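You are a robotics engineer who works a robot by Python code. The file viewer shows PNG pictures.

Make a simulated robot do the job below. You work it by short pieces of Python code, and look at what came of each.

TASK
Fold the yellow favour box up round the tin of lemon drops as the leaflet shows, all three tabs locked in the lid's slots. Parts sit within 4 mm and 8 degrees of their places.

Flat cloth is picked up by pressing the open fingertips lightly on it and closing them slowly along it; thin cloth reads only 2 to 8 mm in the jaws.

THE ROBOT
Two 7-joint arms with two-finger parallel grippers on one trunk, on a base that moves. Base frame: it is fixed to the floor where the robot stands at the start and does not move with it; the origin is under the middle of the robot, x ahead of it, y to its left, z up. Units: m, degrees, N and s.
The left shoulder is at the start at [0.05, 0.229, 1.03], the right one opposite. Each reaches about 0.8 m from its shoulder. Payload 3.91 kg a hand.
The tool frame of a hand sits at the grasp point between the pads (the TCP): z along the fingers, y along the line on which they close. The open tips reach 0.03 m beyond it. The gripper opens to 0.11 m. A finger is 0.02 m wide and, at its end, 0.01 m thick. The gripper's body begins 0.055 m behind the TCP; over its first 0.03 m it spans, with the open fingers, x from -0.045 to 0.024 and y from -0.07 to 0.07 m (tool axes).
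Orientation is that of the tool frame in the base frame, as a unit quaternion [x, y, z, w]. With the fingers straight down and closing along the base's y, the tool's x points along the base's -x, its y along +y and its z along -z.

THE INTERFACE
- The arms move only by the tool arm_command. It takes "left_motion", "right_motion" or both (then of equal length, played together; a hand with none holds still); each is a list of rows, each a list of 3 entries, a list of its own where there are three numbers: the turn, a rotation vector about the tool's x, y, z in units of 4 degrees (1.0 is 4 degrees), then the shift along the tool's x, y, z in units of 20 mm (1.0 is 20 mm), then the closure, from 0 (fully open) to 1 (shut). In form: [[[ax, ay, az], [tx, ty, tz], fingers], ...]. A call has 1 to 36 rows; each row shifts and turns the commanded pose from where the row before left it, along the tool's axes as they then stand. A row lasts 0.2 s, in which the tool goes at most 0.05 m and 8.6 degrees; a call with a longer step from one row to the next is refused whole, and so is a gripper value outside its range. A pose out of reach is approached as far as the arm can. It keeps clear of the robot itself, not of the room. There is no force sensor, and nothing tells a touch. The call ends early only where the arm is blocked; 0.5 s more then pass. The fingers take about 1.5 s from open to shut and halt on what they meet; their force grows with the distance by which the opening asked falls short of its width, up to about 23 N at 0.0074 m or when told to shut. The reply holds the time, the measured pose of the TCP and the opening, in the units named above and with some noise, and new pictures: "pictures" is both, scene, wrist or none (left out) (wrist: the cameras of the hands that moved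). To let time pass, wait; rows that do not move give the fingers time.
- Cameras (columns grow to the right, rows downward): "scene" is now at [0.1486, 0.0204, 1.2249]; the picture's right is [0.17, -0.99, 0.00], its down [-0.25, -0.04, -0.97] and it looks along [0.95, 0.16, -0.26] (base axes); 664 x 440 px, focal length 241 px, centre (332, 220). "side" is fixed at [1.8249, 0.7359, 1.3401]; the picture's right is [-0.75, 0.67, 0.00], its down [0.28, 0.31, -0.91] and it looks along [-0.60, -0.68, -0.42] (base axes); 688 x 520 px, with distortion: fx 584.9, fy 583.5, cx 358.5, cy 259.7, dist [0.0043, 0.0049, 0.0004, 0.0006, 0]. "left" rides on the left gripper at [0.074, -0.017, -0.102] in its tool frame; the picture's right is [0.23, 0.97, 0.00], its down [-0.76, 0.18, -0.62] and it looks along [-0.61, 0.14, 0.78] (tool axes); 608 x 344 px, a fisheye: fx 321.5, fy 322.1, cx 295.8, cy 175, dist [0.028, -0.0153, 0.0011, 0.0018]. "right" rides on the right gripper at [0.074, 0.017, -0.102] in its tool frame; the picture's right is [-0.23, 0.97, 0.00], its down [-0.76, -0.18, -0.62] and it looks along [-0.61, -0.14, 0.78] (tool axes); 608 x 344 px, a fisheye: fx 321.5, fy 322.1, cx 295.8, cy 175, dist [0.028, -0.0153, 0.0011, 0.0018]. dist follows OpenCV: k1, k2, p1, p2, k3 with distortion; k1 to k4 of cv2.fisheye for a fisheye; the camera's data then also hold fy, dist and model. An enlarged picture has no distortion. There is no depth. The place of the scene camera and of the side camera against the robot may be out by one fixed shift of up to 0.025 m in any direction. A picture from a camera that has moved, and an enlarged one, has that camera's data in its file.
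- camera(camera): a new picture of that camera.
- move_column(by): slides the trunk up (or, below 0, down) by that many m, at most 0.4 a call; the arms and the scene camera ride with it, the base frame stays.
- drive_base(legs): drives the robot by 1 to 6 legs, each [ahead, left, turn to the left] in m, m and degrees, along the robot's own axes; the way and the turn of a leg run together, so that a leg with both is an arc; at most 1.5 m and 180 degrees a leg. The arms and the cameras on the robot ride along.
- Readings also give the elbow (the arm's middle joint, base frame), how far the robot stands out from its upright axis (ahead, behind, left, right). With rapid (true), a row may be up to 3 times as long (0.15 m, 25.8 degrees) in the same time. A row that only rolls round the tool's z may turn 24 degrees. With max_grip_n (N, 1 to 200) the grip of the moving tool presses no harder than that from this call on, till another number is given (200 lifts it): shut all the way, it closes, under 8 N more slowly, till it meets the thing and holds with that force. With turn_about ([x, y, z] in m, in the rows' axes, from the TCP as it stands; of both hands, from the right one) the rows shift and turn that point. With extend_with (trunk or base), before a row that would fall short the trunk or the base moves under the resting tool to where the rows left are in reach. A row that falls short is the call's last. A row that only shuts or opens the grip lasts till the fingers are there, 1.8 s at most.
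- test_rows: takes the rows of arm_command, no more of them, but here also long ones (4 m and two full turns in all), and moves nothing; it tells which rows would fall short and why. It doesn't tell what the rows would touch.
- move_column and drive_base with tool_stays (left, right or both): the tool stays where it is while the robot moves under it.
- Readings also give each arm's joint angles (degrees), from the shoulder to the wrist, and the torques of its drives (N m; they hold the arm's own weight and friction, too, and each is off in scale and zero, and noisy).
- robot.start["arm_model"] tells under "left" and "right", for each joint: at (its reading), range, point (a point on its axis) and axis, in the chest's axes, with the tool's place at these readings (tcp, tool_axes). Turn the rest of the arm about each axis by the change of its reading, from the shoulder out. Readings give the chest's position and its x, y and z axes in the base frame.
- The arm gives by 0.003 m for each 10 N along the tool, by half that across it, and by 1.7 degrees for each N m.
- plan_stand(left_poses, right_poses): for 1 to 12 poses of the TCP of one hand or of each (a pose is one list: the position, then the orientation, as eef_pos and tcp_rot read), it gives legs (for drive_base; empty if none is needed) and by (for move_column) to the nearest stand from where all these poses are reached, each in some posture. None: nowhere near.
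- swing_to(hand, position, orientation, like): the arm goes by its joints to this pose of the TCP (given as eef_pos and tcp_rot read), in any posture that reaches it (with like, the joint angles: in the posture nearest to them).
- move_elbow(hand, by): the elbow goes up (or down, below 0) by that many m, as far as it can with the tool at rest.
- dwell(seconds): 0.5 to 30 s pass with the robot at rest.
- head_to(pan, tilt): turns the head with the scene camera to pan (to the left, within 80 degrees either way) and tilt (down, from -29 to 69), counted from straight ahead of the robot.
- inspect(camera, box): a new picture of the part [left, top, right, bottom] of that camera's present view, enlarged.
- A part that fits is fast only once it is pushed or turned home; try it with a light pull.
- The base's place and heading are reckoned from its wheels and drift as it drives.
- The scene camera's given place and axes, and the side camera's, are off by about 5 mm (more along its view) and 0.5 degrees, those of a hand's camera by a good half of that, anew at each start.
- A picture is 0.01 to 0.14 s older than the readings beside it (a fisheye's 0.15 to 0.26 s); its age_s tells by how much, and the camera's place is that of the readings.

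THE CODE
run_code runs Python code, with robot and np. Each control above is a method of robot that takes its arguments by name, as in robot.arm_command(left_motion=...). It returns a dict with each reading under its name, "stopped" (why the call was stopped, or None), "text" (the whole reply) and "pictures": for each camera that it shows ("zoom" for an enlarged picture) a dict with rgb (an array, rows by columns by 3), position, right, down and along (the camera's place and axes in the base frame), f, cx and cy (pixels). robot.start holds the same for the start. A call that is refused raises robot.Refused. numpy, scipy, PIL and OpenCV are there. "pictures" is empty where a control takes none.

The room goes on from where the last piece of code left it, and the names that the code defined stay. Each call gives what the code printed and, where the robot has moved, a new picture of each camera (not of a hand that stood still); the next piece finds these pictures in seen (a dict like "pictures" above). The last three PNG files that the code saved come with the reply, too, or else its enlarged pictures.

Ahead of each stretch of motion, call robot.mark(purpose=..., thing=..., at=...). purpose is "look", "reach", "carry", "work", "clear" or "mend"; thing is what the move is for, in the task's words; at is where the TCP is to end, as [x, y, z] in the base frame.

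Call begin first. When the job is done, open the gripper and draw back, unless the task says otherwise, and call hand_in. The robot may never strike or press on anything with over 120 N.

Request:
begin()

```text
The code runs in /workdir/runs/start0.
t: 0.0
left_eef_pos: [0.3975, 0.1218, 1.134]
left_tcp_rot: [-0.001, 1.0, 0.001, 0.0]
left_grip_width: 0.11
left_joint angles: [123.4, 29.2, -80.3, 87.5, -59.2, 115.2, -112.0]
left_joint torques: [10.65, -1.24, 4.81, -2.87, -0.06, -0.03, -0.08]
left_elbow: [0.2816, 0.362, 1.1871]
right_eef_pos: [0.3898, -0.2889, 1.084]
right_tcp_rot: [-0.001, 1.0, 0.0, 0.001]
right_grip_width: 0.11
right_joint angles: [125.8, 57.2, -90.3, 99.8, -64.0, 115.2, -131.5]
right_joint torques: [7.35, -3.4, 6.48, -2.62, -0.03, 0.08, -0.05]
right_elbow: [0.1997, -0.4789, 1.1351]
trunk travel left (down, up): [-0.25, 0.253]
robot x, y, heading: [-0.001, 0.0024, 0.1]
stands out: [0.444, 0.295, 0.429, 0.541]
chest position: [0.0003, 0.0002, 1.0309]
chest axes: [[1.0, 0.0, 0.0], [0.0, 1.0, 0.0], [0.0, 0.0, 1.0]]
head pan, tilt: [9.7, 14.9]
at 0 s; pictures: scene, right, left, side
```

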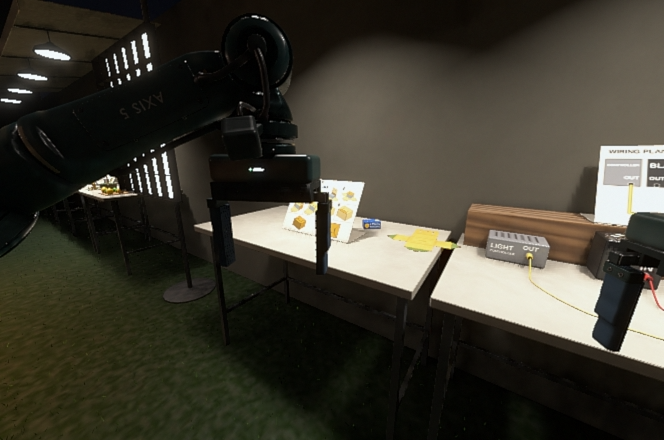

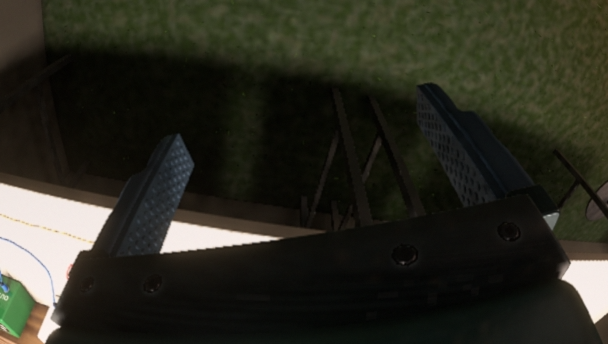

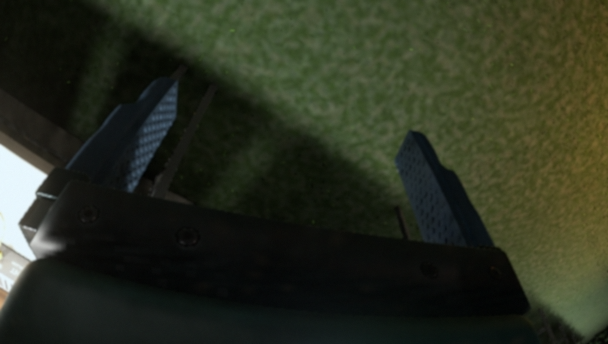

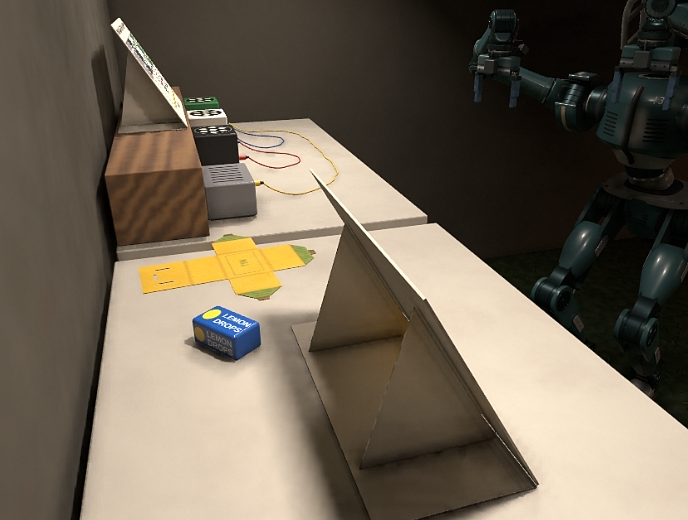

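```python
from PIL import Image
import cv2, json
def sv(p,name,scale=1):
    im=Image.fromarray(p['rgb'] if isinstance(p,dict) else p)
    if scale!=1: im=im.resize((int(im.width*scale),int(im.height*scale)),Image.LANCZOS)
    im.save(name)
r=robot.inspect(camera='scene',box=[275,170,375,250]); sv(r['pictures']['zoom'],'a.png')
print({k:v for k,v in r['pictures']['zoom'].items() if k!='rgb'}, r['pictures']['zoom']['rgb'].shape)
r=robot.inspect(camera='side',box=[125,215,335,315]); sv(r['pictures']['zoom'],'b.png')
r=robot.inspect(camera='scene',box=[355,200,475,270]); sv(r['pictures']['zoom'],'c.png')
print(r['text'])
print(robot.start.keys()); print(robot.start['arm_model'])
```

```text
{'position': array([0.1486, 0.0204, 1.2249]), 'right': array([ 0.1687, -0.9857,  0.    ]), 'down': array([-0.2539, -0.0434, -0.9662]), 'along': array([ 0.9524,  0.163 , -0.2576]), 'f': 1327.6, 'cx': 370.5, 'cy': 275.0, 'age_s': 0.076} (440, 664, 3)
5.53 times; it has an f, cx and cy of its own
dict_keys(['stopped', 'text', 't', 'left_eef_pos', 'left_tcp_rot', 'left_grip_width', 'left_joint angles', 'left_joint torques', 'left_elbow', 'right_eef_pos', 'right_tcp_rot', 'right_grip_width', 'right_joint angles', 'right_joint torques', 'right_elbow', 'trunk travel left (down, up)', 'robot x, y, heading', 'stands out', 'chest position', 'chest axes', 'head pan, tilt', 'pictures', 'arm_model'])
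{'left': {'at': [123.42, 29.2, -80.33, 87.49, -59.25, 115.16, -112.03], 'range': [[-66.0, 170.0], [-23.0, 147.0], [-147.0, 147.0], [2.0, 144.0], [-164.0, 164.0], [-115.0, 115.0], [-172.0, 172.0]], 'point': [[0.05, 0.1646, 0.0], [0.05, 0.229, 0.0], [0.1178, 0.2744, 0.0447], [0.282, 0.363, 0.1571], [0.329, 0.293, 0.2073], [0.3985, 0.122, 0.2941], [0.3985, 0.122, 0.2391]], 'axis': [[0.0, -1.0, 0.0], [-0.5507, 0.0, 0.8347], [-0.7286, -0.4878, -0.4808], [0.6113, -0.1466, -0.7777], [-0.3405, 0.8384, -0.4257], [0.9265, 0.3763, -0.0001], [-0.0001, 0.0006, 1.0]], 'slides': [False, False, False, False, False, False, False], 'tcp': [0.3985, 0.1219, 0.1041], 'tool_axes': [[-1.0, -0.0013, -0.0001], [-0.0013, 1.0, -0.0006], [0.0001, -0.0006, -1.0]]}, 'right': {'at': [125.8, 57.17, -90.32, 99.84, -64.05, 115.16, -131.45], 'range': [[-66.0, 170.0], [-23.0, 147.0], [-147.0, 147.0], [2.0, 144.0], [-164.0, 164.0], [-115.0, 115.0], [-172.0, 172.0]], 'point': [[0.05, -0.1646, 0.0], [0.05, -0.229, 0.0], [0.0909, -0.3071, 0.0295], [0.2, -0.4786, 0.1081], [0.2686, -0.4283, 0.1568], [0.3909, -0.29, 0.2436], [0.3909, -0.29, 0.1886]], 'axis': [[0.0, -1.0, 0.0], [0.5849, 0.0, -0.8111], [0.4398, -0.8402, 0.3171], [-0.581, 0.0031, 0.8139], [0.5996, 0.6778, 0.4255], [-0.7491, 0.6624, 0.0004], [0.0, 0.0005, -1.0]], 'slides': [False, False, False, False, False, False, False], 'tcp': [0.3909, -0.2899, 0.0536], 'tool_axes': [[-1.0, 0.0006, 0.0], [0.0006, 1.0, 0.0005], [0.0, 0.0005, -1.0]]}}
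at 0 s; pictures: a.png, b.png, c.png
```

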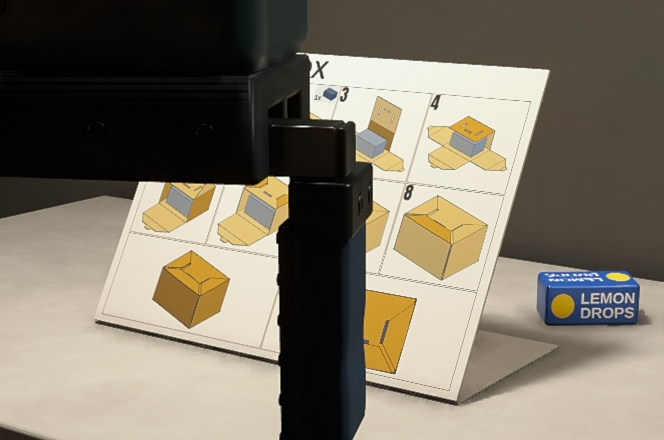

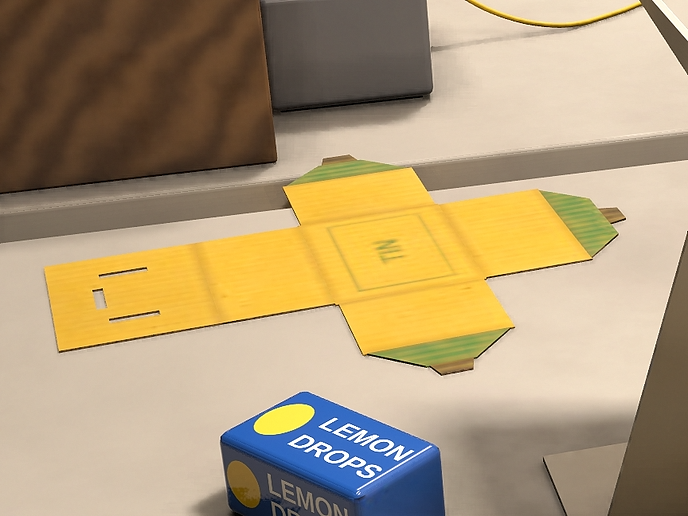

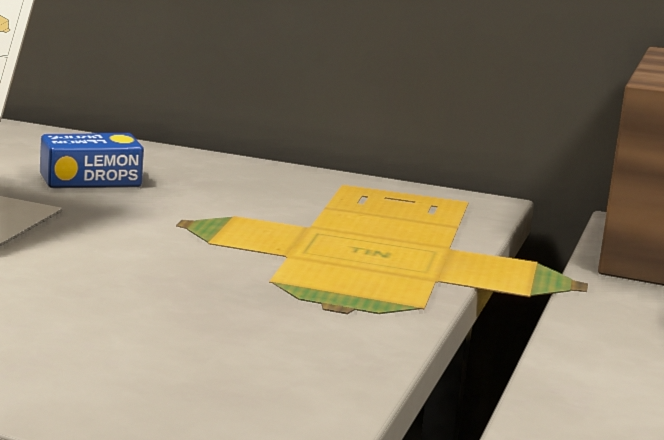

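```python
def ray(p,u,v):
    f=p['f']; 
    if 'dist' in p and p.get('dist') is not None:
        K=np.array([[f,0,p['cx']],[0,p.get('fy',f),p['cy']],[0,0,1.]])
        d=np.array(p['dist'],float)
        pt=np.array([[[u,v]]],float)
        if len(d)==4: x,y=cv2.fisheye.undistortPoints(pt,K,d)[0,0]
        else: x,y=cv2.undistortPoints(pt,K,d)[0,0]
    else:
        x=(u-p['cx'])/f; y=(v-p['cy'])/f
    d=np.array(p['right'])*x+np.array(p['down'])*y+np.array(p['along'])
    return np.array(p['position'],float), d/np.linalg.norm(d)
def onz(p,u,v,z):
    o,d=ray(p,u,v); return o+d*(z-o[2])/d[2]
def tri(*obs):
    A=np.zeros((3,3));b=np.zeros(3);rs=[]
    for p,u,v in obs:
        o,d=ray(p,u,v);M=np.eye(3)-np.outer(d,d);A+=M;b+=M@o;rs.append((o,M))
    X=np.linalg.solve(A,b)
    return X,[float(np.linalg.norm(M@(X-o))) for o,M in rs]
def proj(p,X):
    X=np.atleast_2d(np.array(X,float))-np.array(p['position'])
    c=np.stack([X@np.array(p['right']),X@np.array(p['down']),X@np.array(p['along'])],1)
    f=p['f']
    if 'dist' in p and p.get('dist') is not None:
        K=np.array([[f,0,p['cx']],[0,p.get('fy',f),p['cy']],[0,0,1.]])
        d=np.array(p['dist'],float)
        if len(d)==4: return cv2.fisheye.projectPoints(c[None],np.zeros(3),np.zeros(3),K,d)[0][0]
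        return cv2.projectPoints(c,np.zeros(3),np.zeros(3),K,d)[0][:,0]
    return np.stack([c[:,0]/c[:,2]*f+p['cx'],c[:,1]/c[:,2]*f+p['cy']],1)
def insp(cam,box,name=None):
    p=robot.inspect(camera=cam,box=box)['pictures']['zoom']
    if name: sv(p,name)
    return p
np.set_printoptions(precision=4,suppress=True,linewidth=150)
pb=insp('side',[125,215,335,315]); pc=insp('scene',[355,200,475,270])
for nm,(a,b) in {'lid far L':((57,351),(343,185)),'lid far R':((45,266),(467,201)),'front wall R':((538,190),(424,308)),'front wall L':((592,259),(271,283)),'left wall near':((514,327),(209,244)),'left wall far':((366,355),(232,217)),'right wall far':((284,187),(536,261)),'right wall near':((414,168),(530,296))}.items():
    print(nm,tri((pb,*a),(pc,*b)))
print({k:v for k,v in robot.start['pictures']['side'].items() if k!='rgb'})
insp('side',[190,225,310,305],'a.png')
insp('scene',[400,220,480,280],'b.png')
insp('scene',[180,150,500,400],'c.png')
```

```text
lid far L (array([ 1.4913, -0.2294,  0.8359]), [0.002695707535736347, 0.0026957075357361])
lid far R (array([ 1.4525, -0.3374,  0.8373]), [0.0029102079576286115, 0.002910207957628614])
front wall R (array([ 1.1597, -0.2356,  0.8373]), [0.0022683143629281762, 0.002268314362928028])
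front wall L (array([ 1.1967, -0.1268,  0.8365]), [0.0024524439216711443, 0.002452443921671188])
left wall near (array([ 1.2844, -0.0843,  0.8364]), [0.0022737502496619076, 0.002273750249661757])
left wall far (array([ 1.3654, -0.1107,  0.8363]), [0.002428630494301817, 0.002428630494301959])
right wall far (array([ 1.2837, -0.3511,  0.8377]), [0.0023195232177599663, 0.002319523217760225])
right wall near (array([ 1.2005, -0.3231,  0.8371]), [0.002346295040024834, 0.0023462950400248987])
{'position': array([1.8249, 0.7359, 1.3401]), 'right': array([-0.7467,  0.6651,  0.    ]), 'down': array([ 0.2781,  0.3122, -0.9084]), 'along': array([-0.6042, -0.6784, -0.4181]), 'f': 584.9, 'cx': 358.5, 'cy': 259.7, 'fy': 583.5, 'dist': array([0.0043, 0.0049, 0.0004, 0.0006, 0.    ]), 'model': 'radial', 'age_s': 0.066}
at 0 s; pictures: a.png, b.png, c.png
```

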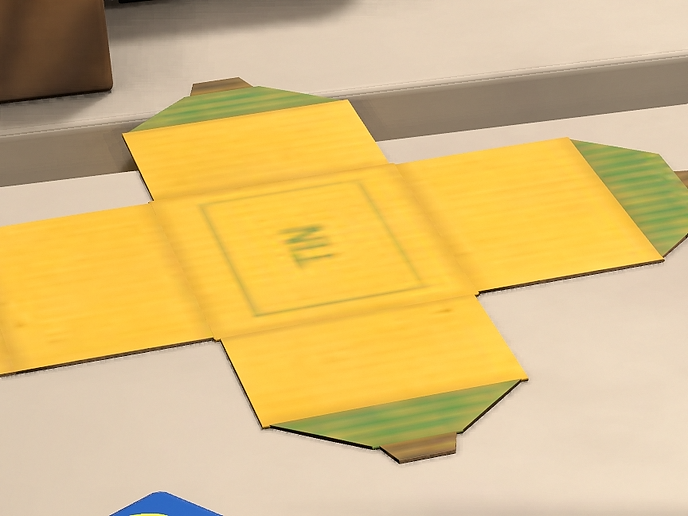

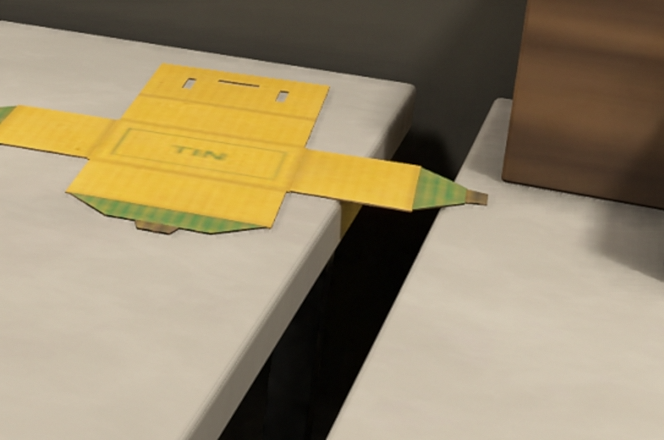

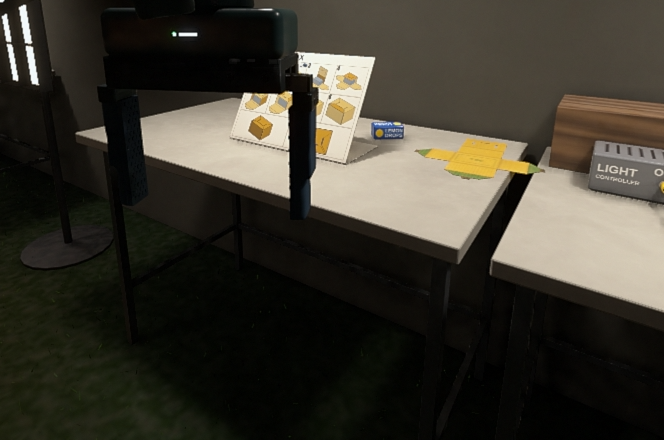

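```python
pt=insp('scene',[180,150,500,400])
Z=0.835
for nm,uv in {'tbl front right':(458,250),'tbl front left':(76,133),'tbl back right':(527,143),'tbl back left':(226,98),'tbl2 front left':(492,262),'tbl2 front':(663,318),'leaf BR':(347,164),'leaf BL':(230,138),'leaf foot':(379,148),'tin bl':(372,139),'tin br':(405,139)}.items():
    print(nm,onz(pt,*uv,Z))
ps=robot.start['pictures']['side']
for nm,uv in {'tbl front right':(437,224),'tbl back right':(116,261),'tbl front':(687,436),'tbl2 fl':(428,215),'leaf base far':(291,325),'leaf base':(538,486)}.items():
    print(nm,onz(ps,*uv,Z))
insp('side',[180,295,280,370],'a.png')
insp('scene',[345,205,405,245],'b.png')
insp('side',[440,0,688,420],'c.png')
```

```text
tbl front right [ 0.8143 -0.1046  0.835 ]
tbl front left [1.3334 1.028  0.835 ]
tbl back right [ 1.4674 -0.3973  0.835 ]
tbl back left [1.961  0.7579 0.835 ]
tbl2 front left [ 0.7869 -0.1531  0.835 ]
tbl2 front [ 0.6901 -0.3456  0.835 ]
leaf BR [1.1941 0.122  0.835 ]
leaf BL [1.365  0.5096 0.835 ]
leaf foot [1.3429 0.0436 0.835 ]
tin bl [1.4297 0.068  0.835 ]
tin br [ 1.4471 -0.0337  0.835 ]
tbl front right [ 0.8198 -0.1116  0.835 ]
tbl back right [ 1.4713 -0.4106  0.835 ]
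tbl front [1.1395 0.5808 0.835 ]
tbl2 fl [ 0.7898 -0.1675  0.835 ]
leaf base far [1.3517 0.036  0.835 ]
leaf base [1.349  0.5036 0.835 ]
at 0 s; pictures: a.png, b.png, c.png
```

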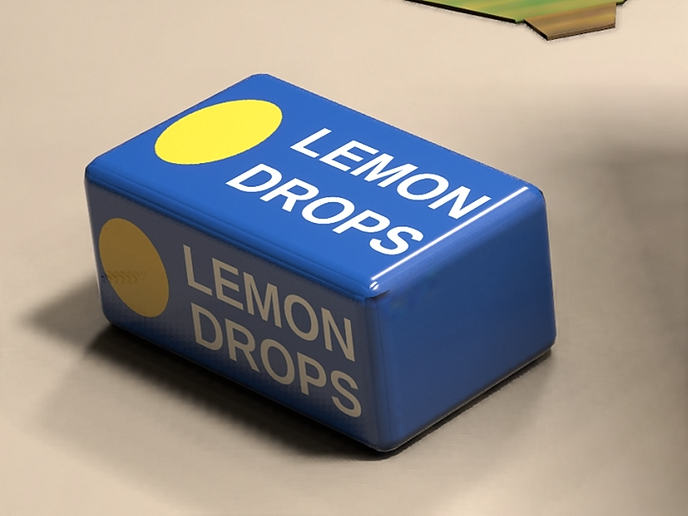

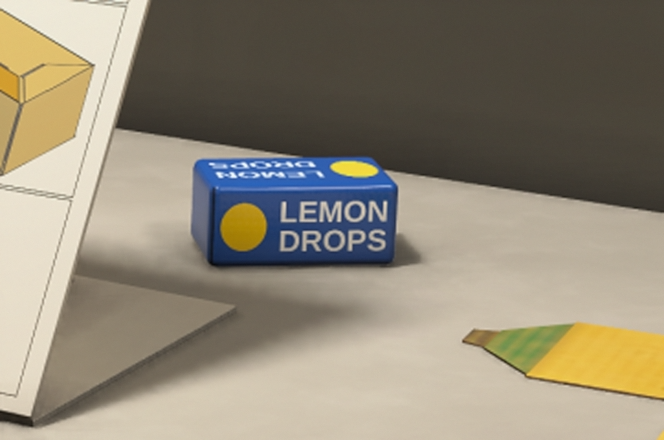

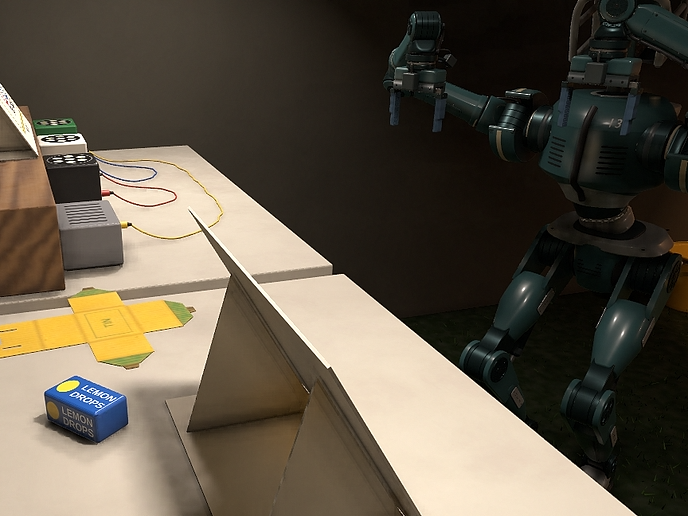

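```python
from scipy.spatial.transform import Rotation as Rot
pl=insp('side',[500,150,688,430],'a.png')
def Rdown(yaw):
    return Rot.from_euler('z',yaw,degrees=True)*Rot.from_quat([0,1,0,0])
q=list(Rdown(-19).as_quat())
for lp,rp in [([[1.283,-0.217,0.86]+q],None),(None,[[1.283,-0.217,0.86]+q]),([[1.283,-0.217,0.86]+q,[1.46,0.015,0.86]+q],[[1.283,-0.217,0.86]+q])]:
    kw={}
    if lp: kw['left_poses']=lp
    if rp: kw['right_poses']=rp
    try:
        r=robot.plan_stand(**kw); print(r['text'])
    except Exception as e: print(e)
print({k:v for k,v in pl.items() if k!='rgb'})
```

```text
legs: [[0.675, 0.15, 0.0], [0.0, 0.0, -90.0]]
by: 0.0
legs: [[0.75, 0.225, 0.0], [0.0, 0.0, 15.0]]
by: 0.0
legs: None
by: None
{'position': array([1.8249, 0.7359, 1.3401]), 'right': array([-0.7467,  0.6651,  0.    ]), 'down': array([ 0.2781,  0.3122, -0.9084]), 'along': array([-0.6042, -0.6784, -0.4181]), 'f': 1076.2, 'cx': 28.2, 'cy': 202.2, 'age_s': 0.066}
at 0 s; pictures: scene, side, a.png
```

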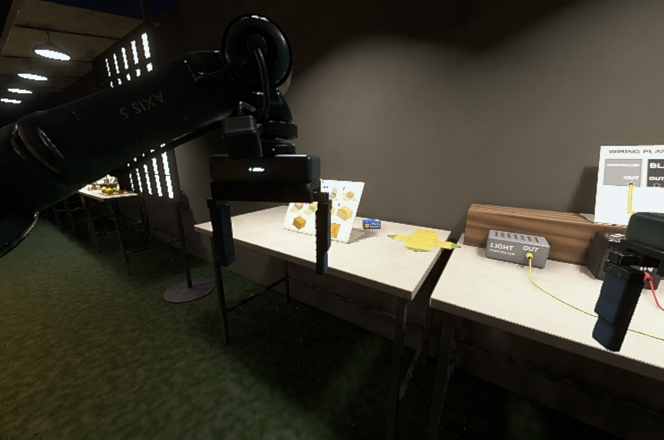

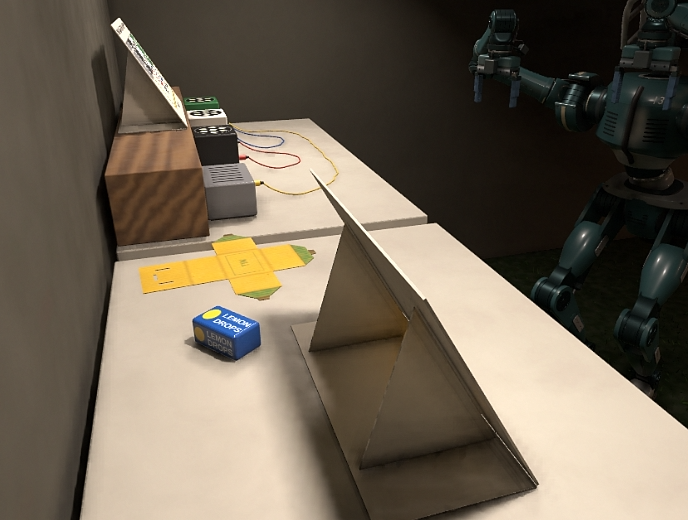

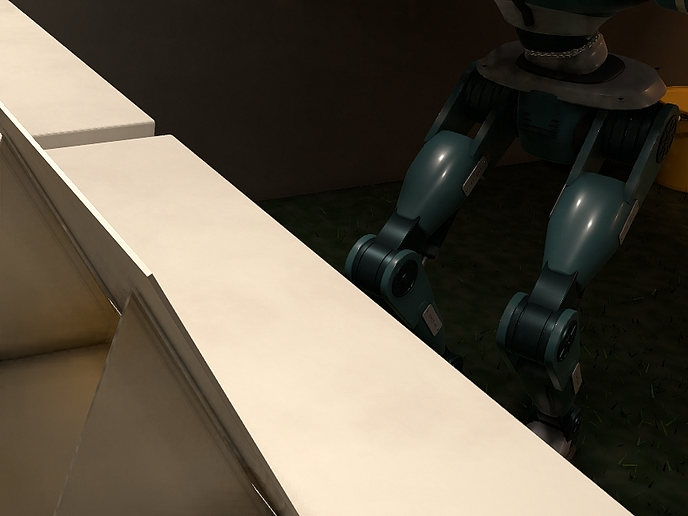

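```python
def sym(p,L,R):
    o,d=ray(p,*L); o2,d2=ray(p,*R); M=np.array([1,-1,1]); o2=o2*M; d2=d2*M
    A=np.zeros((3,3));b=np.zeros(3)
    for oo,dd in((o,d),(o2,d2)):
        m=np.eye(3)-np.outer(dd,dd);A+=m;b+=m@oo
    X=np.linalg.solve(A,b);return X,np.linalg.norm(np.cross(X-o,d))
print('knee',sym(pl,(537,325),(380,265)))
print('knee front',sym(pl,(512,328),(357,262)))
print('thigh',sym(pl,(590,200),(440,158)))
print('hip',sym(pl,(640,125),(480,95)))
C=np.array([0.817,-0.108]); U=np.array([0.910,-0.414]); V=np.array([0.414,0.910])
def uv(X): return np.array([(X[:2]-C)@U,(X[:2]-C)@V,X[2]])
p=insp('scene',[330,270,510,440]); 
a=np.clip((p['rgb']/255.)**0.4*300,0,255).astype(np.uint8); sv(a,'a.png'); pleg=p
p=robot.camera(camera='scene')['pictures']['scene']; a=np.clip((p['rgb']/255.)**0.4*280,0,255).astype(np.uint8); sv(a,'b.png',2); psc=p
p=robot.camera(camera='right')['pictures']['right']; a=np.clip((p['rgb']/255.)**0.4*280,0,255).astype(np.uint8); sv(a,'c.png',2); pr=p
print({k:v for k,v in pr.items() if k!='rgb'})
```

```text
knee (array([0.1653, 0.1468, 0.4024]), np.float64(0.0017586986290621992))
knee front (array([0.2568, 0.1438, 0.4373]), np.float64(0.002848245877528521))
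thigh (array([0.0258, 0.1352, 0.5836]), np.float64(0.003278309458898177))
hip (array([-0.1046,  0.1411,  0.6811]), np.float64(0.009109370136302005))
{'position': array([ 0.3165, -0.2722,  1.1846]), 'right': array([ 0.2274,  0.9738, -0.0009]), 'down': array([ 0.7614, -0.1773,  0.6235]), 'along': array([ 0.607 , -0.1425, -0.7819]), 'f': 321.5, 'cx': 295.8, 'cy': 175.0, 'fy': 322.1, 'dist': array([ 0.028 , -0.0153,  0.0011,  0.0018]), 'model': 'fisheye', 'age_s': 0.212}
at 0 s; pictures: a.png, b.png, c.png
```

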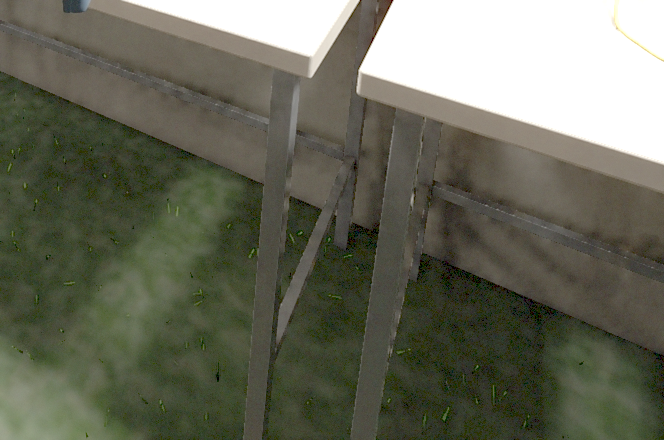

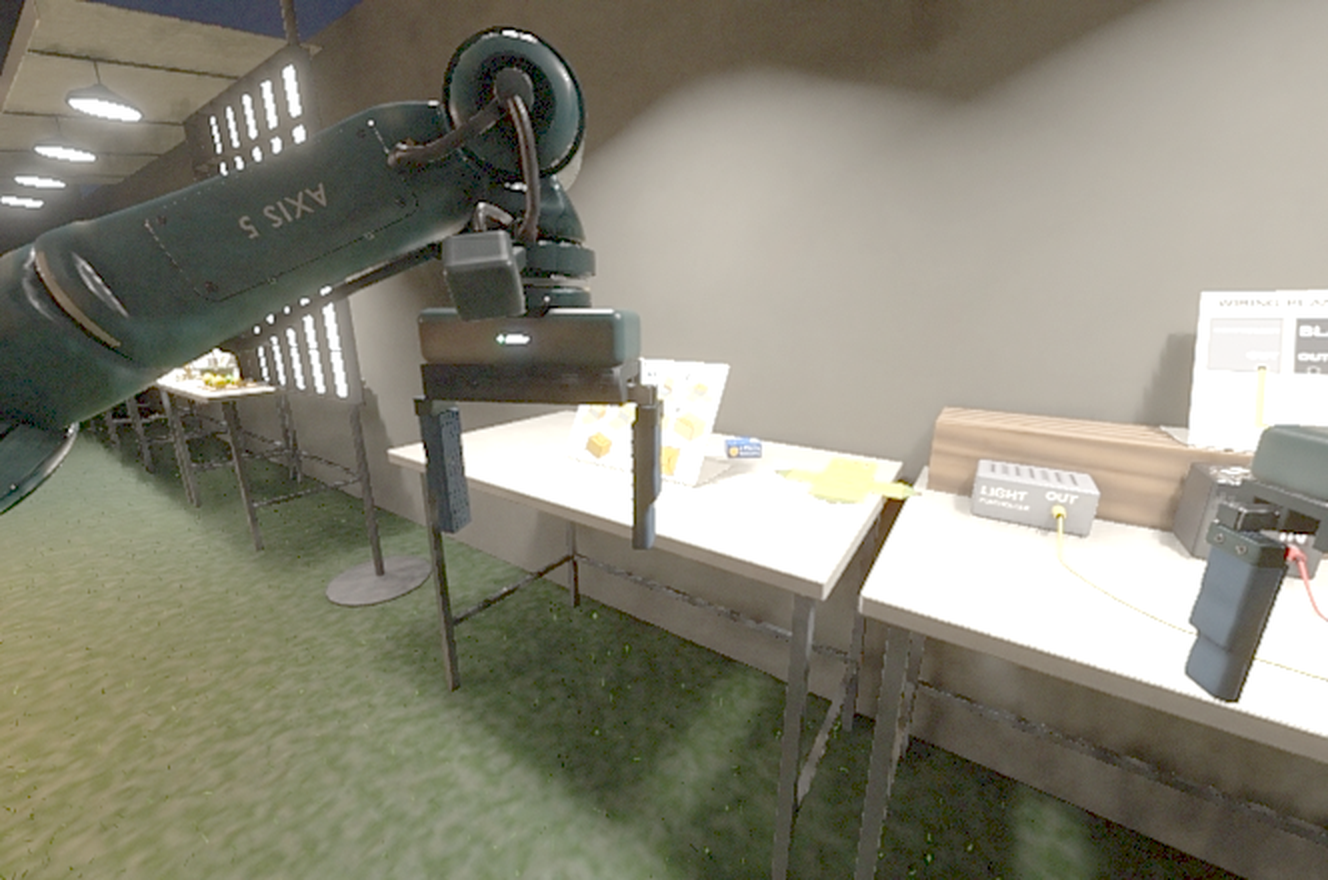

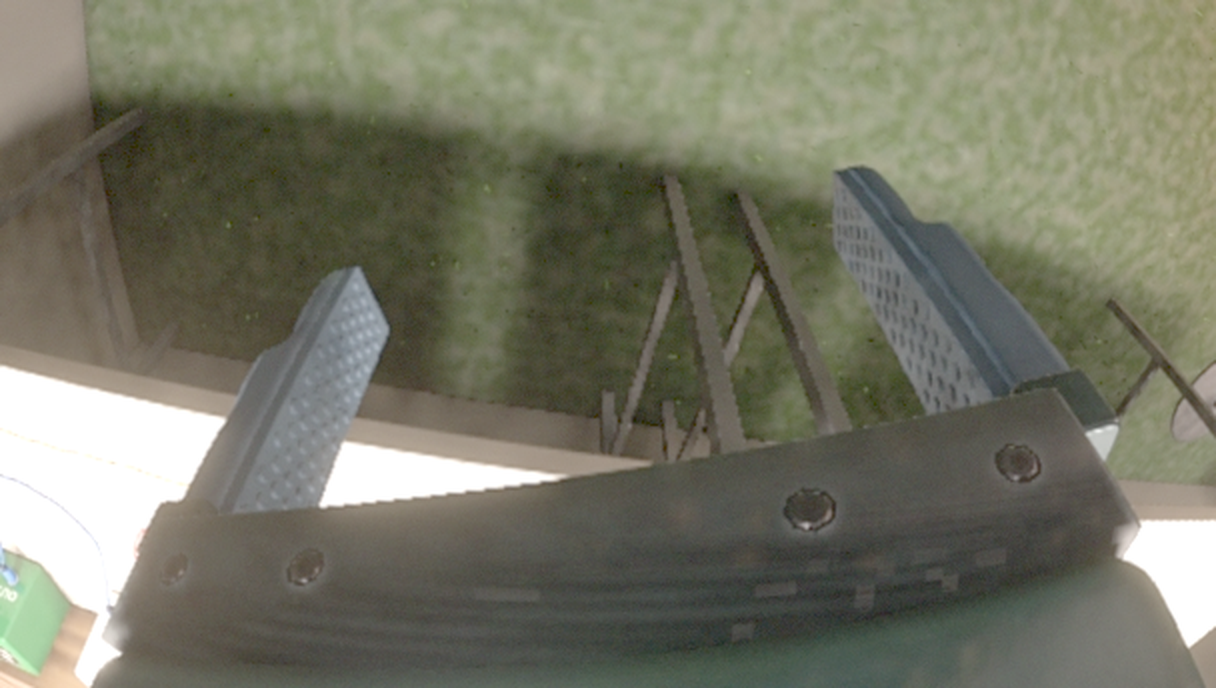

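```python
robot.mark(purpose='look',thing='leaflet',at=[0.3975,0.1218,1.134])
r=robot.head_to(pan=-20,tilt=25); p=r['pictures']['scene']
print({k:v for k,v in p.items() if k!='rgb'})
pp=proj(p,[[1.194,0.122,0.835],[1.365,0.51,0.835],[1.32,0.07,1.1],[1.49,0.45,1.1]]);print(pp)
b=[int(pp[:,0].min()-8),int(pp[:,1].min()-8),int(pp[:,0].max()+8),int(pp[:,1].max()+8)]
z=insp('scene',b); sv(z,'a.png',2)
```

```text
{'position': array([ 0.1403, -0.0402,  1.204 ]), 'right': array([-0.3407, -0.9402,  0.    ]), 'down': array([-0.3963,  0.1436, -0.9068]), 'along': array([ 0.8526, -0.3089, -0.4215]), 'f': 241.4, 'cx': 332.0, 'cy': 220.0, 'age_s': 0.086}
[[208.9941 205.6479]
 [112.9178 203.1846]
 [211.8395 135.0535]
 [118.9336 134.335 ]]
at 1 s; pictures: scene, side, a.png
```

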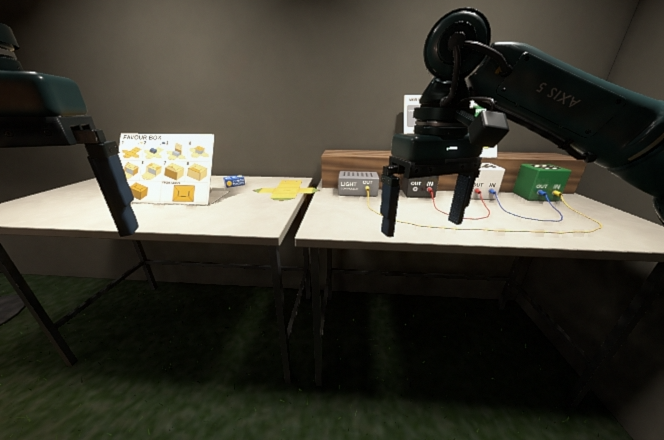

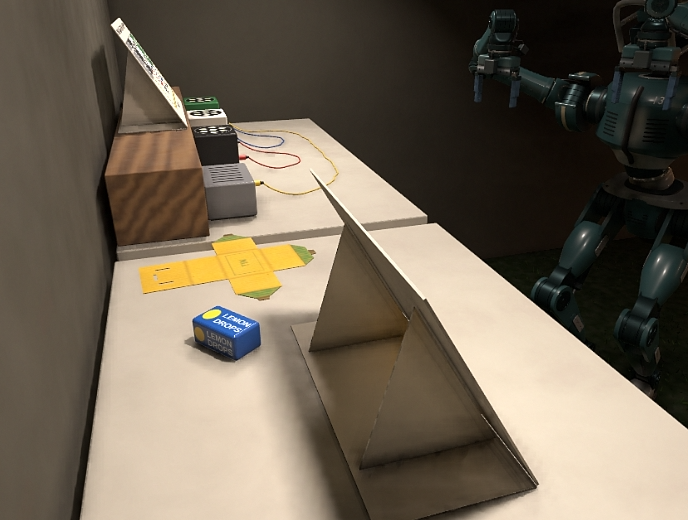

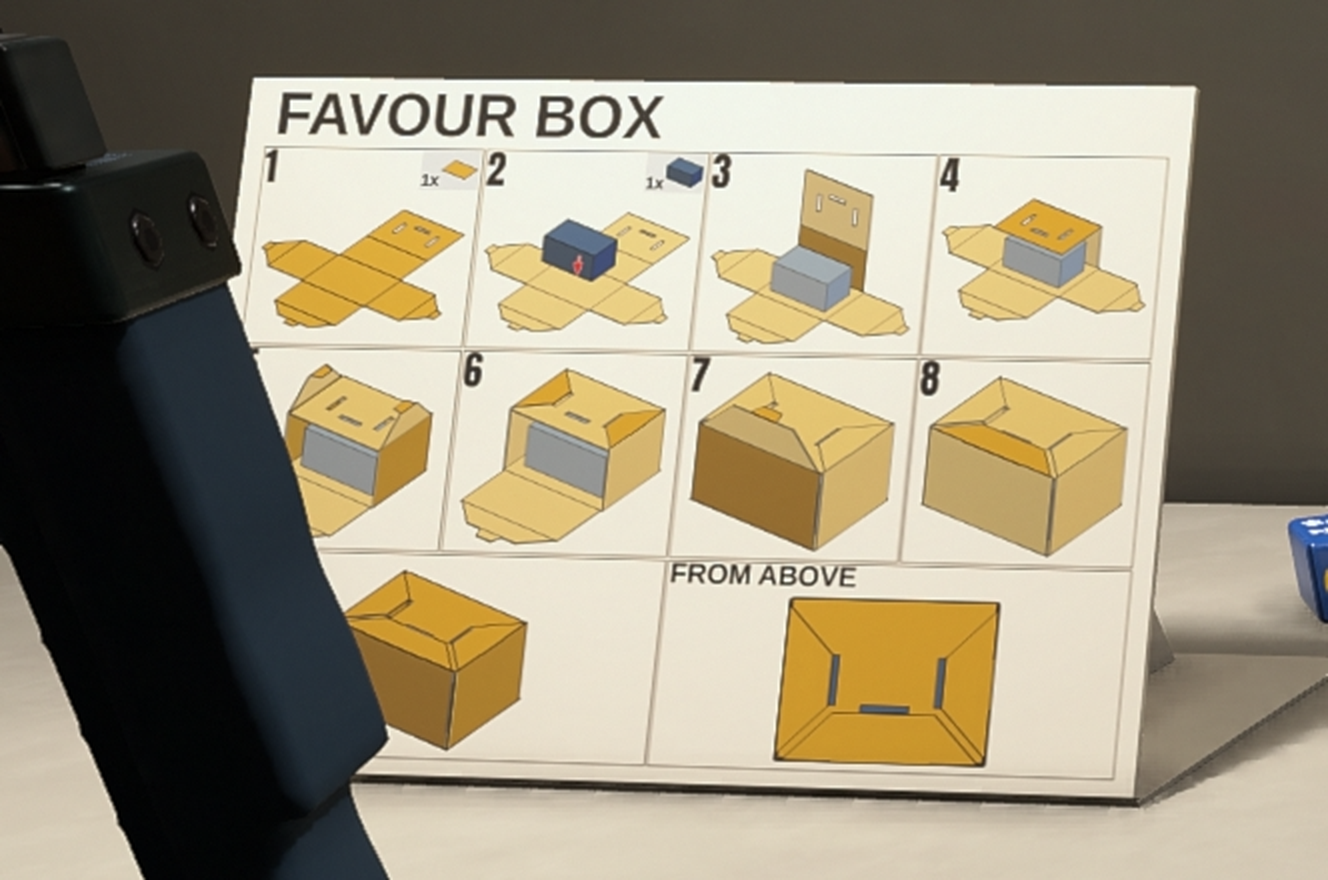

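```python
def rectify(p,O,ex,ey,xr,yr,s=4000):
    # image with ex up, ey to the left ; s px per m
    xs=np.arange(xr[1],xr[0],-1/s); ys=np.arange(yr[1],yr[0],-1/s)
    G=np.array(O)[None,None]+xs[:,None,None]*np.array(ex)+ys[None,:,None]*np.array(ey)
    q=proj(p,G.reshape(-1,3)).reshape(len(xs),len(ys),2).astype(np.float32)
    return cv2.remap(p['rgb'],q[...,0],q[...,1],cv2.INTER_CUBIC),xs,ys
def grid(im,xs,ys,step=0.02):
    im=im.copy()
    for x in np.arange(np.ceil(xs[-1]/step)*step,xs[0],step):
        i=int(np.argmin(abs(xs-x))); cv2.line(im,(0,i),(10,i),(255,0,0),1); cv2.putText(im,'%d'%round(x*1000),(12,i+4),0,0.4,(255,0,0),1)
    for y in np.arange(np.ceil(ys[-1]/step)*step,ys[0],step):
        j=int(np.argmin(abs(ys-y))); cv2.line(im,(j,0),(j,10),(255,0,0),1); cv2.putText(im,'%d'%round(y*1000),(j-10,22),0,0.4,(255,0,0),1)
    return im
th=np.radians(-19.1); ex=np.array([np.cos(th),np.sin(th),0]); ey=np.array([-np.sin(th),np.cos(th),0])
O=np.array([1.2835,-0.2173,0.8368])
p1=insp('side',[130,220,245,306]); p2=insp('side',[205,222,320,308])
i1,xs,ys=rectify(p1,O,ex,ey,(-0.17,0.22),(-0.19,0.19),3000); i2,_,_=rectify(p2,O,ex,ey,(-0.17,0.22),(-0.19,0.19),3000)
im=np.where((xs>0.05)[:,None,None],i1,i2)
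sv(grid(im,xs,ys),'a.png')
ptin=insp('side',[180,295,280,370]); 
ptin2=insp('scene',[205,160,265,200],'b.png')
```

```text
at 1 s; pictures: a.png, b.png
```

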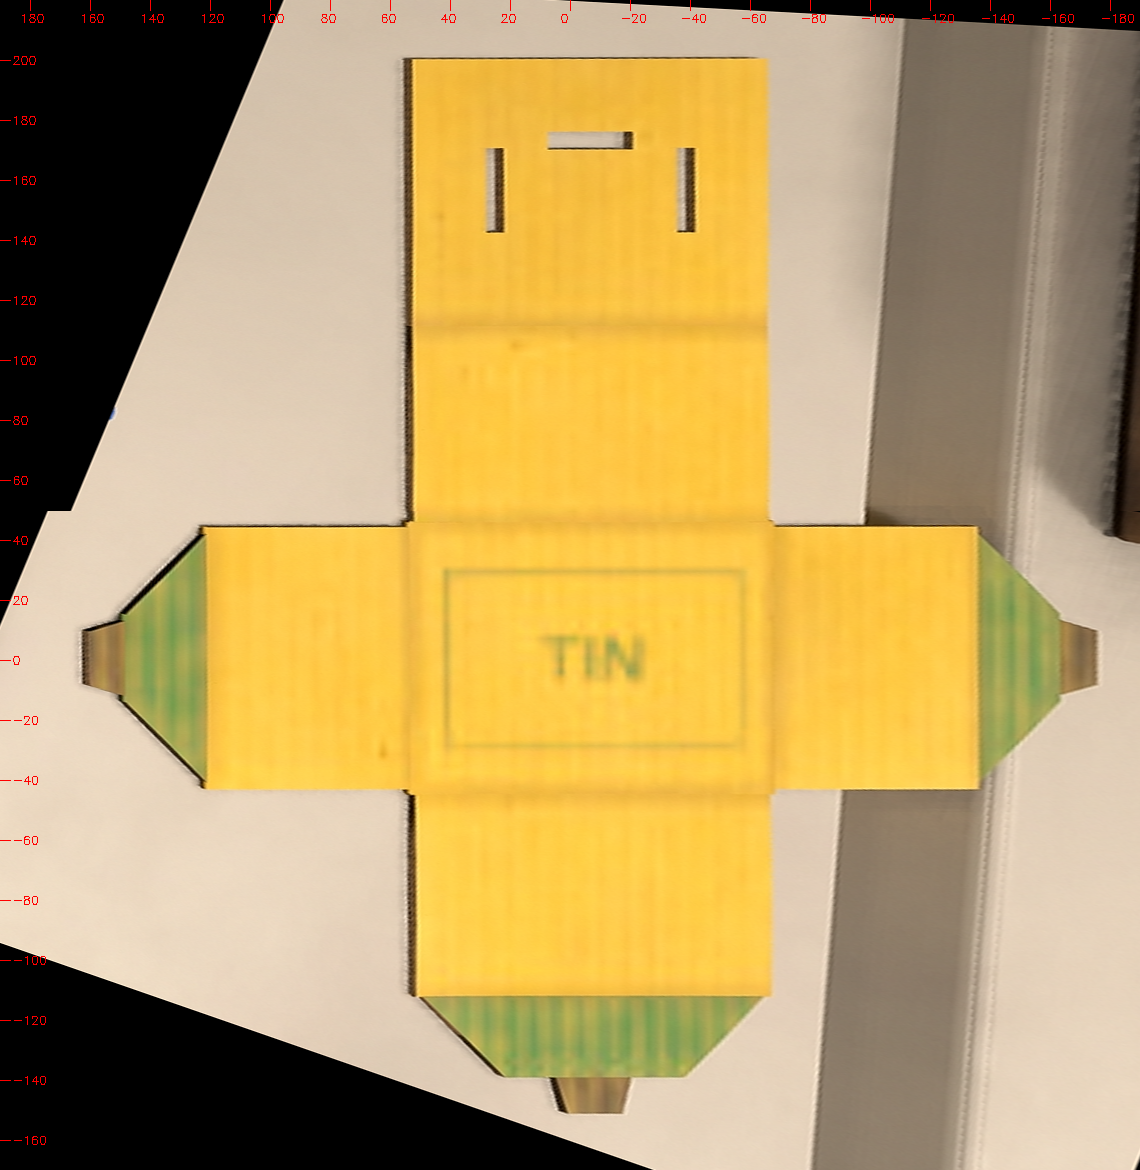

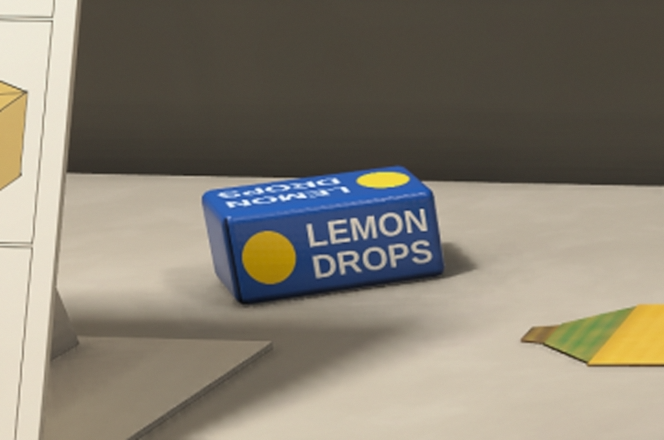

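```python
from scipy.optimize import least_squares
def boxpts(c,yaw,L,W,H,z0):
    R=Rot.from_euler('z',yaw,degrees=True).as_matrix()
    return {(i,j,k):np.array([c[0],c[1],z0])+R@np.array([i*W/2,j*L/2,k*H]) for i in(-1,1) for j in(-1,1) for k in(0,1)}
# side picture corners (extrapolated sharp corners)
obs={(1,-1,1):(80,171),(-1,-1,1):(258,68),(-1,1,1):(544,189),(1,1,1):(370,298),(1,-1,0):(104,323),(1,1,0):(384,458),(-1,1,0):(557,350)}
def res(x):
    P=boxpts(x[:2],x[2],x[3],x[4],x[5],0.8355)
    return np.concatenate([proj(ptin,P[k])[0]-np.array(v) for k,v in obs.items()])
s=least_squares(res,[1.465,0.017,0,0.1,0.06,0.05]);print(s.x,np.abs(s.fun).max())
print('tin uv',uv(np.array([s.x[0],s.x[1],0.835])))
P=boxpts(s.x[:2],s.x[2],*s.x[3:],0.8355)
print({k:proj(ptin2,v)[0].round() for k,v in P.items()})
# leaflet top corners
ps=robot.camera(camera='side')['pictures']['side']; psc=robot.camera(camera='scene')['pictures']['scene']
for a,b in[((310,170),(214,134)),((426,298),(121,133))]:
    X,e=tri((ps,*a),(psc,*b));print(X,uv(X),e)
print(uv(onz(ps,291,325,0.836)),uv(onz(psc,209,205,0.836)), uv(tri((ps,343,225),(psc,212,160))[0]))
AM=robot.start['arm_model']
def fk(side,q,full=False):
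    m=AM[side];R=np.eye(3);t=np.zeros(3);pts=[];axs=[]
    for i in range(7):
        p=np.array(m['point'][i]);a=np.array(m['axis'][i]);a=a/np.linalg.norm(a)
        pts.append(R@p+t);axs.append(R@a)
        Ri=Rot.from_rotvec(a*np.radians(q[i]-m['at'][i])).as_matrix()
        t=R@(p-Ri@p)+t;R=R@Ri
    P=R@np.array(m['tcp'])+t;Rt=R@np.array(m['tool_axes']).T
    return (P,Rt,np.array(pts),np.array(axs)) if full else (P,Rt)
for sd in('left','right'):
    print(fk(sd,[0,0,0,2,0,0,0],True))
```

```text
[ 1.4599  0.0173 12.9246  0.0926  0.0534  0.0417] 4.920037806824951
tin uv [0.5332 0.3802 0.835 ]
{(-1, -1, 0): array([454., 279.]), (-1, -1, 1): array([441., 193.]), (-1, 1, 0): array([249., 311.]), (-1, 1, 1): array([232., 222.]), (1, -1, 0): array([424., 252.]), (1, -1, 1): array([411., 169.]), (1, 1, 0): array([225., 282.]), (1, 1, 1): array([209., 196.])}
[1.3212 0.0619 1.102 ] [0.3885 0.3633 1.102 ] [0.001939597019534306, 0.001939597019534295]
[1.4909 0.444  1.1036] [0.3847 0.7814 1.1036] [0.0028721894376309933, 0.002872189437630866]
[0.4273 0.354  0.836 ] [0.2526 0.3678 0.836 ] [0.3379 0.364  1.0063]
(array([ 0.0671,  0.2289, -0.8004]), array([[-0.9994,  0.    ,  0.0349],
       [ 0.    ,  1.    , -0.0001],
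       [-0.0349, -0.0001, -0.9994]]), array([[ 0.05  ,  0.1646,  0.    ],
       [ 0.05  ,  0.229 ,  0.    ],
       [ 0.05  ,  0.229 , -0.093 ],
       [ 0.07  ,  0.229 , -0.3099],
       [ 0.0533,  0.2291, -0.4066],
       [ 0.0604,  0.229 , -0.6105],
       [ 0.0624,  0.229 , -0.6655]]), array([[ 0.    , -1.    ,  0.    ],
       [ 1.    ,  0.    , -0.0001],
       [ 0.    ,  0.0001,  1.    ],
       [-0.    , -1.    ,  0.0001],
       [-0.0349,  0.0001,  0.9994],
       [-0.    , -1.    ,  0.0001],
       [-0.0349,  0.0001,  0.9994]]))
(array([ 0.067 , -0.2289, -0.8003]), array([[-0.9994, -0.0001,  0.0348],
       [-0.0001,  1.    ,  0.0001],
       [-0.0348,  0.0001, -0.9994]]), array([[ 0.05  , -0.1646,  0.    ],
       [ 0.05  , -0.229 ,  0.    ],
       [ 0.05  , -0.229 , -0.093 ],
       [ 0.07  , -0.229 , -0.31  ],
       [ 0.0533, -0.2289, -0.4066],
       [ 0.0604, -0.229 , -0.6104],
       [ 0.0623, -0.229 , -0.6654]]), array([[ 0.    , -1.    ,  0.    ],
       [-1.    ,  0.    ,  0.0001],
       [-0.0001,  0.0001, -1.    ],
       [ 0.0001, -1.    , -0.    ],
       [ 0.0348,  0.    , -0.9994],
       [ 0.0001, -1.    ,  0.    ],
       [ 0.0348,  0.0001, -0.9994]]))
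at 1 s; pictures: none, as the robot has not moved
```

```python
TH=np.degrees(np.arctan2(U[1],U[0])); U=U/np.linalg.norm(U); V=np.array([-U[1],U[0]])
def W(u,v,z): return np.array([*(C+u*U+v*V),z])
def Rz(a): return Rot.from_euler('z',a,degrees=True).as_matrix()
def Rax(ax,a): ax=np.array(ax,float); return Rot.from_rotvec(ax/np.linalg.norm(ax)*np.radians(a)).as_matrix()
def Rhand(head,pitch,roll=0):
    # pitch 90 = straight down, 0 = level along heading ; roll 0 = camera on the robot's side / below
    return Rz(head)@Rax([0,1,0],-(90-pitch))@np.diag([-1.,1,-1])@Rz(roll)
def ik(side,P,R,q0,w=0.02,iters=60,qn=None):
    rg=np.array(AM[side]['range']);q=np.array(q0,float)
    for it in range(iters):
        p,Rt,pts,axs=fk(side,q,True)
        e=np.r_[P-p,0.2*Rot.from_matrix(R@Rt.T).as_rotvec()]
        J=np.r_[np.cross(axs,p-pts).T,0.2*axs.T]
        mid=rg.mean(1);hw=(rg[:,1]-rg[:,0])/2
        g=-np.sign(q-mid)*(abs(q-mid)/hw)**5*0.15
        Jp=J.T@np.linalg.inv(J@J.T+1e-4*np.eye(6))
        dq=Jp@e+(np.eye(7)-np.linalg.pinv(J,1e-3)@J)@g*(1 if it<iters-10 else 0)
        n=np.abs(dq).max()
        if n>0.3:dq*=0.3/n
        q=np.clip(q+np.degrees(dq),rg[:,0],rg[:,1])
    p,Rt=fk(side,q)
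    return q,np.linalg.norm(P-p),np.degrees(Rot.from_matrix(R@Rt.T).magnitude())
def inchest(st,P,R):
    # st=(u,v,head rel table,z)
    Rb=Rz(TH+st[2]);return Rb.T@(P-W(st[0],st[1],st[3])),Rb.T@R
def armpts(side,st,q):
    p,Rt,pts,_=fk(side,q,True);Rb=Rz(TH+st[2]);o=W(st[0],st[1],st[3])
    return [uv(Rb@x+o) for x in (pts[1],pts[3],pts[5],p)]
qR=robot.start['right_joint angles'];qL=robot.start['left_joint angles']
print(Rhand(0,90), Rhand(0,45))
for st in [(-0.22,0.27,35,1.03),(-0.22,0.27,35,1.13),(-0.22,0.27,25,1.10)]:
  print(st)
  for nm,P,R in [('tin60',W(0.533,0.38,0.868),Rhand(12.9,60)),('tin70',W(0.533,0.38,0.868),Rhand(12.9,70)),('tin50',W(0.533,0.38,0.868),Rhand(12.9,50)),('put60',W(0.47,0.09,0.87),Rhand(-19.1,60)),('wall',W(0.48,-0.02,0.855),Rhand(-19.1,90,90)),('wall-',W(0.48,-0.02,0.855),Rhand(-19.1,90,-90))]:
    q,e,a=ik('right',*inchest(st,P,R),qR)
    print(nm,q.round(),round(e,4),round(a,1),armpts('right',st,q)[1:3])
```

```text
[[-1.  0.  0.]
 [ 0.  1.  0.]
 [ 0.  0. -1.]] [[-0.7071  0.      0.7071]
 [ 0.      1.      0.    ]
 [-0.7071  0.     -0.7071]]
(-0.22, 0.27, 35, 1.03)
tin60 [  92.   42.  -93.   60.  -97.   60. -162.] 0.0 0.0 [array([0.2624, 0.0937, 1.0368]), array([0.4575, 0.3223, 1.0326])]
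tin70 [  92.   34.  -91.   46.  -92.   72. -170.] 0.0 0.0 [array([0.2618, 0.1353, 1.0394]), array([0.4814, 0.3406, 1.0465])]
tin50 [  92.   47.  -97.   70. -104.   49. -152.] 0.0 0.0 [array([0.2592, 0.0637, 1.0363]), array([0.4359, 0.3059, 1.0136])]
put60 [  86.   88.  -85.  100. -111.   69. -135.] 0.0 0.0 [array([ 0.1555, -0.1238,  1.0295]), array([0.3754, 0.0811, 1.0345])]
wall [ 93.  79. -91.  62. -91.  92. -78.] 0.0 0.0 [array([ 0.1881, -0.0911,  1.0337]), array([ 0.48 , -0.02 ,  1.045])]
wall- [  98.   79.  -97.   62.  -89.   91. -172.] 0.0006 85.7 [array([ 0.1874, -0.0918,  1.0381]), array([ 0.4791, -0.0196,  1.045 ])]
(-0.22, 0.27, 35, 1.13)
tin60 [  82.   40.  -95.   57.  -99.   49. -161.] 0.0 0.0 [array([0.2608, 0.1036, 1.0942]), array([0.4575, 0.3223, 1.0326])]
tin70 [  82.   32.  -91.   43.  -94.   62. -171.] 0.0 0.0 [array([0.2588, 0.1435, 1.0917]), array([0.4814, 0.3406, 1.0465])]
tin50 [  83.   45. -101.   66. -108.   37. -149.] 0.0 0.0 [array([0.2596, 0.0779, 1.0989]), array([0.4359, 0.3059, 1.0136])]
put60 [  72.   85.  -88.   97. -118.   54. -127.] 0.0 0.0 [array([ 0.1639, -0.116 ,  1.1169]), array([0.3754, 0.0811, 1.0345])]
wall [ 76.  77. -89.  59. -86.  77. -79.] 0.0 0.0 [array([ 0.1932, -0.0838,  1.1088]), array([ 0.48 , -0.02 ,  1.045])]
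wall- [  79.   77.  -93.   60.  -85.   77. -172.] 0.0006 86.7 [array([ 0.1931, -0.0843,  1.1124]), array([ 0.4789, -0.0195,  1.0451])]
(-0.22, 0.27, 25, 1.1)
tin60 [  84.   20.  -92.   38.  -94.   53. -172.] 0.0 0.6 [array([0.2272, 0.1324, 1.0682]), array([0.4575, 0.3223, 1.0326])]
tin70 [  85.    9.  -88.   17.  -91.   64. -172.] 0.007 12.2 [array([0.2131, 0.1884, 1.0712]), array([0.4731, 0.3369, 1.0448])]
tin50 [  85.   27.  -98.   52. -100.   40. -161.] 0.0 0.0 [array([0.2312, 0.0934, 1.0709]), array([0.4359, 0.3059, 1.0136])]
put60 [  83.   69.  -93.   90. -115.   59. -131.] 0.0 0.0 [array([ 0.1568, -0.1193,  1.0837]), array([0.3754, 0.0811, 1.0345])]
wall [ 84.  60. -92.  50. -88.  83. -80.] 0.0 0.0 [array([ 0.1872, -0.0773,  1.0821]), array([ 0.48 , -0.02 ,  1.045])]
wall- [  83.   60.  -91.   50.  -89.   83. -172.] 0.0007 88.1 [array([ 0.1861, -0.0788,  1.0804]), array([ 0.4788, -0.0197,  1.0451])]
at 1 s; pictures: none, as the robot has not moved
```

```python
def state(): 
    return robot.camera(camera='side')
S=state(); print(S.keys())
def pose(r,side): return np.array(r[side+'_eef_pos']),Rot.from_quat(r[side+'_tcp_rot']).as_matrix()
r0=robot.start
def fingerlines(P,R,w):
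    L=[]
    for s in(-1,1):
        c=[[-.01,s*w/2,.03],[.01,s*w/2,.03],[.01,s*(w/2+.01),.03],[-.01,s*(w/2+.01),.03]]
        for i in range(4):
            L.append((c[i],c[(i+1)%4])); L.append((c[i],[c[i][0],c[i][1],0.0]))
    return [(P+R@np.array(a),P+R@np.array(b)) for a,b in L]
def draw(p,lines,col=(255,0,0),im=None,gam=1.0,sc=1):
    if im is None:
        im=np.clip((p['rgb']/255.)**gam*255,0,255).astype(np.uint8).copy()
        if sc!=1: im=cv2.resize(im,None,fx=sc,fy=sc,interpolation=cv2.INTER_CUBIC)
    for a,b in lines:
        q=(proj(p,np.linspace(a,b,6))+0.0)*sc+(sc-1)/2
        if np.abs(q).max()<2e4: cv2.polylines(im,[(q*16).astype(np.int32)],False,col,1,cv2.LINE_AA,4)
    return im
def look(cam,X,half,name=None):
    # enlarged picture round the point X, half = half width in m
    p=robot.camera(camera=cam)['pictures'][cam];h,w=p['rgb'].shape[:2]
    c=proj(p,X)[0];d=np.linalg.norm(np.array(X)-p['position'])
    hw=max(half/d*p['f'],w/12);hh=hw*h/w
    c=np.clip(c,[hw,hh],[w-hw,h-hh])
    b=[int(round(c[0]-hw)),int(round(c[1]-hh)),int(round(c[0]+hw)),int(round(c[1]+hh))]
    return insp(cam,b,name)
P,R=pose(r0,'right');PL,RL=pose(r0,'left')
cal={}
cal['sR']=look('side',P,0.1);cal['sL']=look('side',PL,0.1);cal['cR']=look('scene',P+[0,0,-0.01],0.1);cal['cL']=look('scene',PL+[0,-0.04,-0.01],0.08)
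a=draw(cal['sR'],fingerlines(P,R,0.11),gam=0.5);b=draw(cal['sL'],fingerlines(PL,RL,0.11),gam=0.5)
sv(np.hstack([a,b]),'a.png')
a=draw(cal['cR'],fingerlines(P,R,0.11),gam=0.5);b=draw(cal['cL'],fingerlines(PL,RL,0.11),gam=0.5)
sv(np.hstack([a,b]),'b.png')
```

```text
dict_keys(['stopped', 'text', 'taken', 'pictures'])
at 1 s; pictures: a.png, b.png
```

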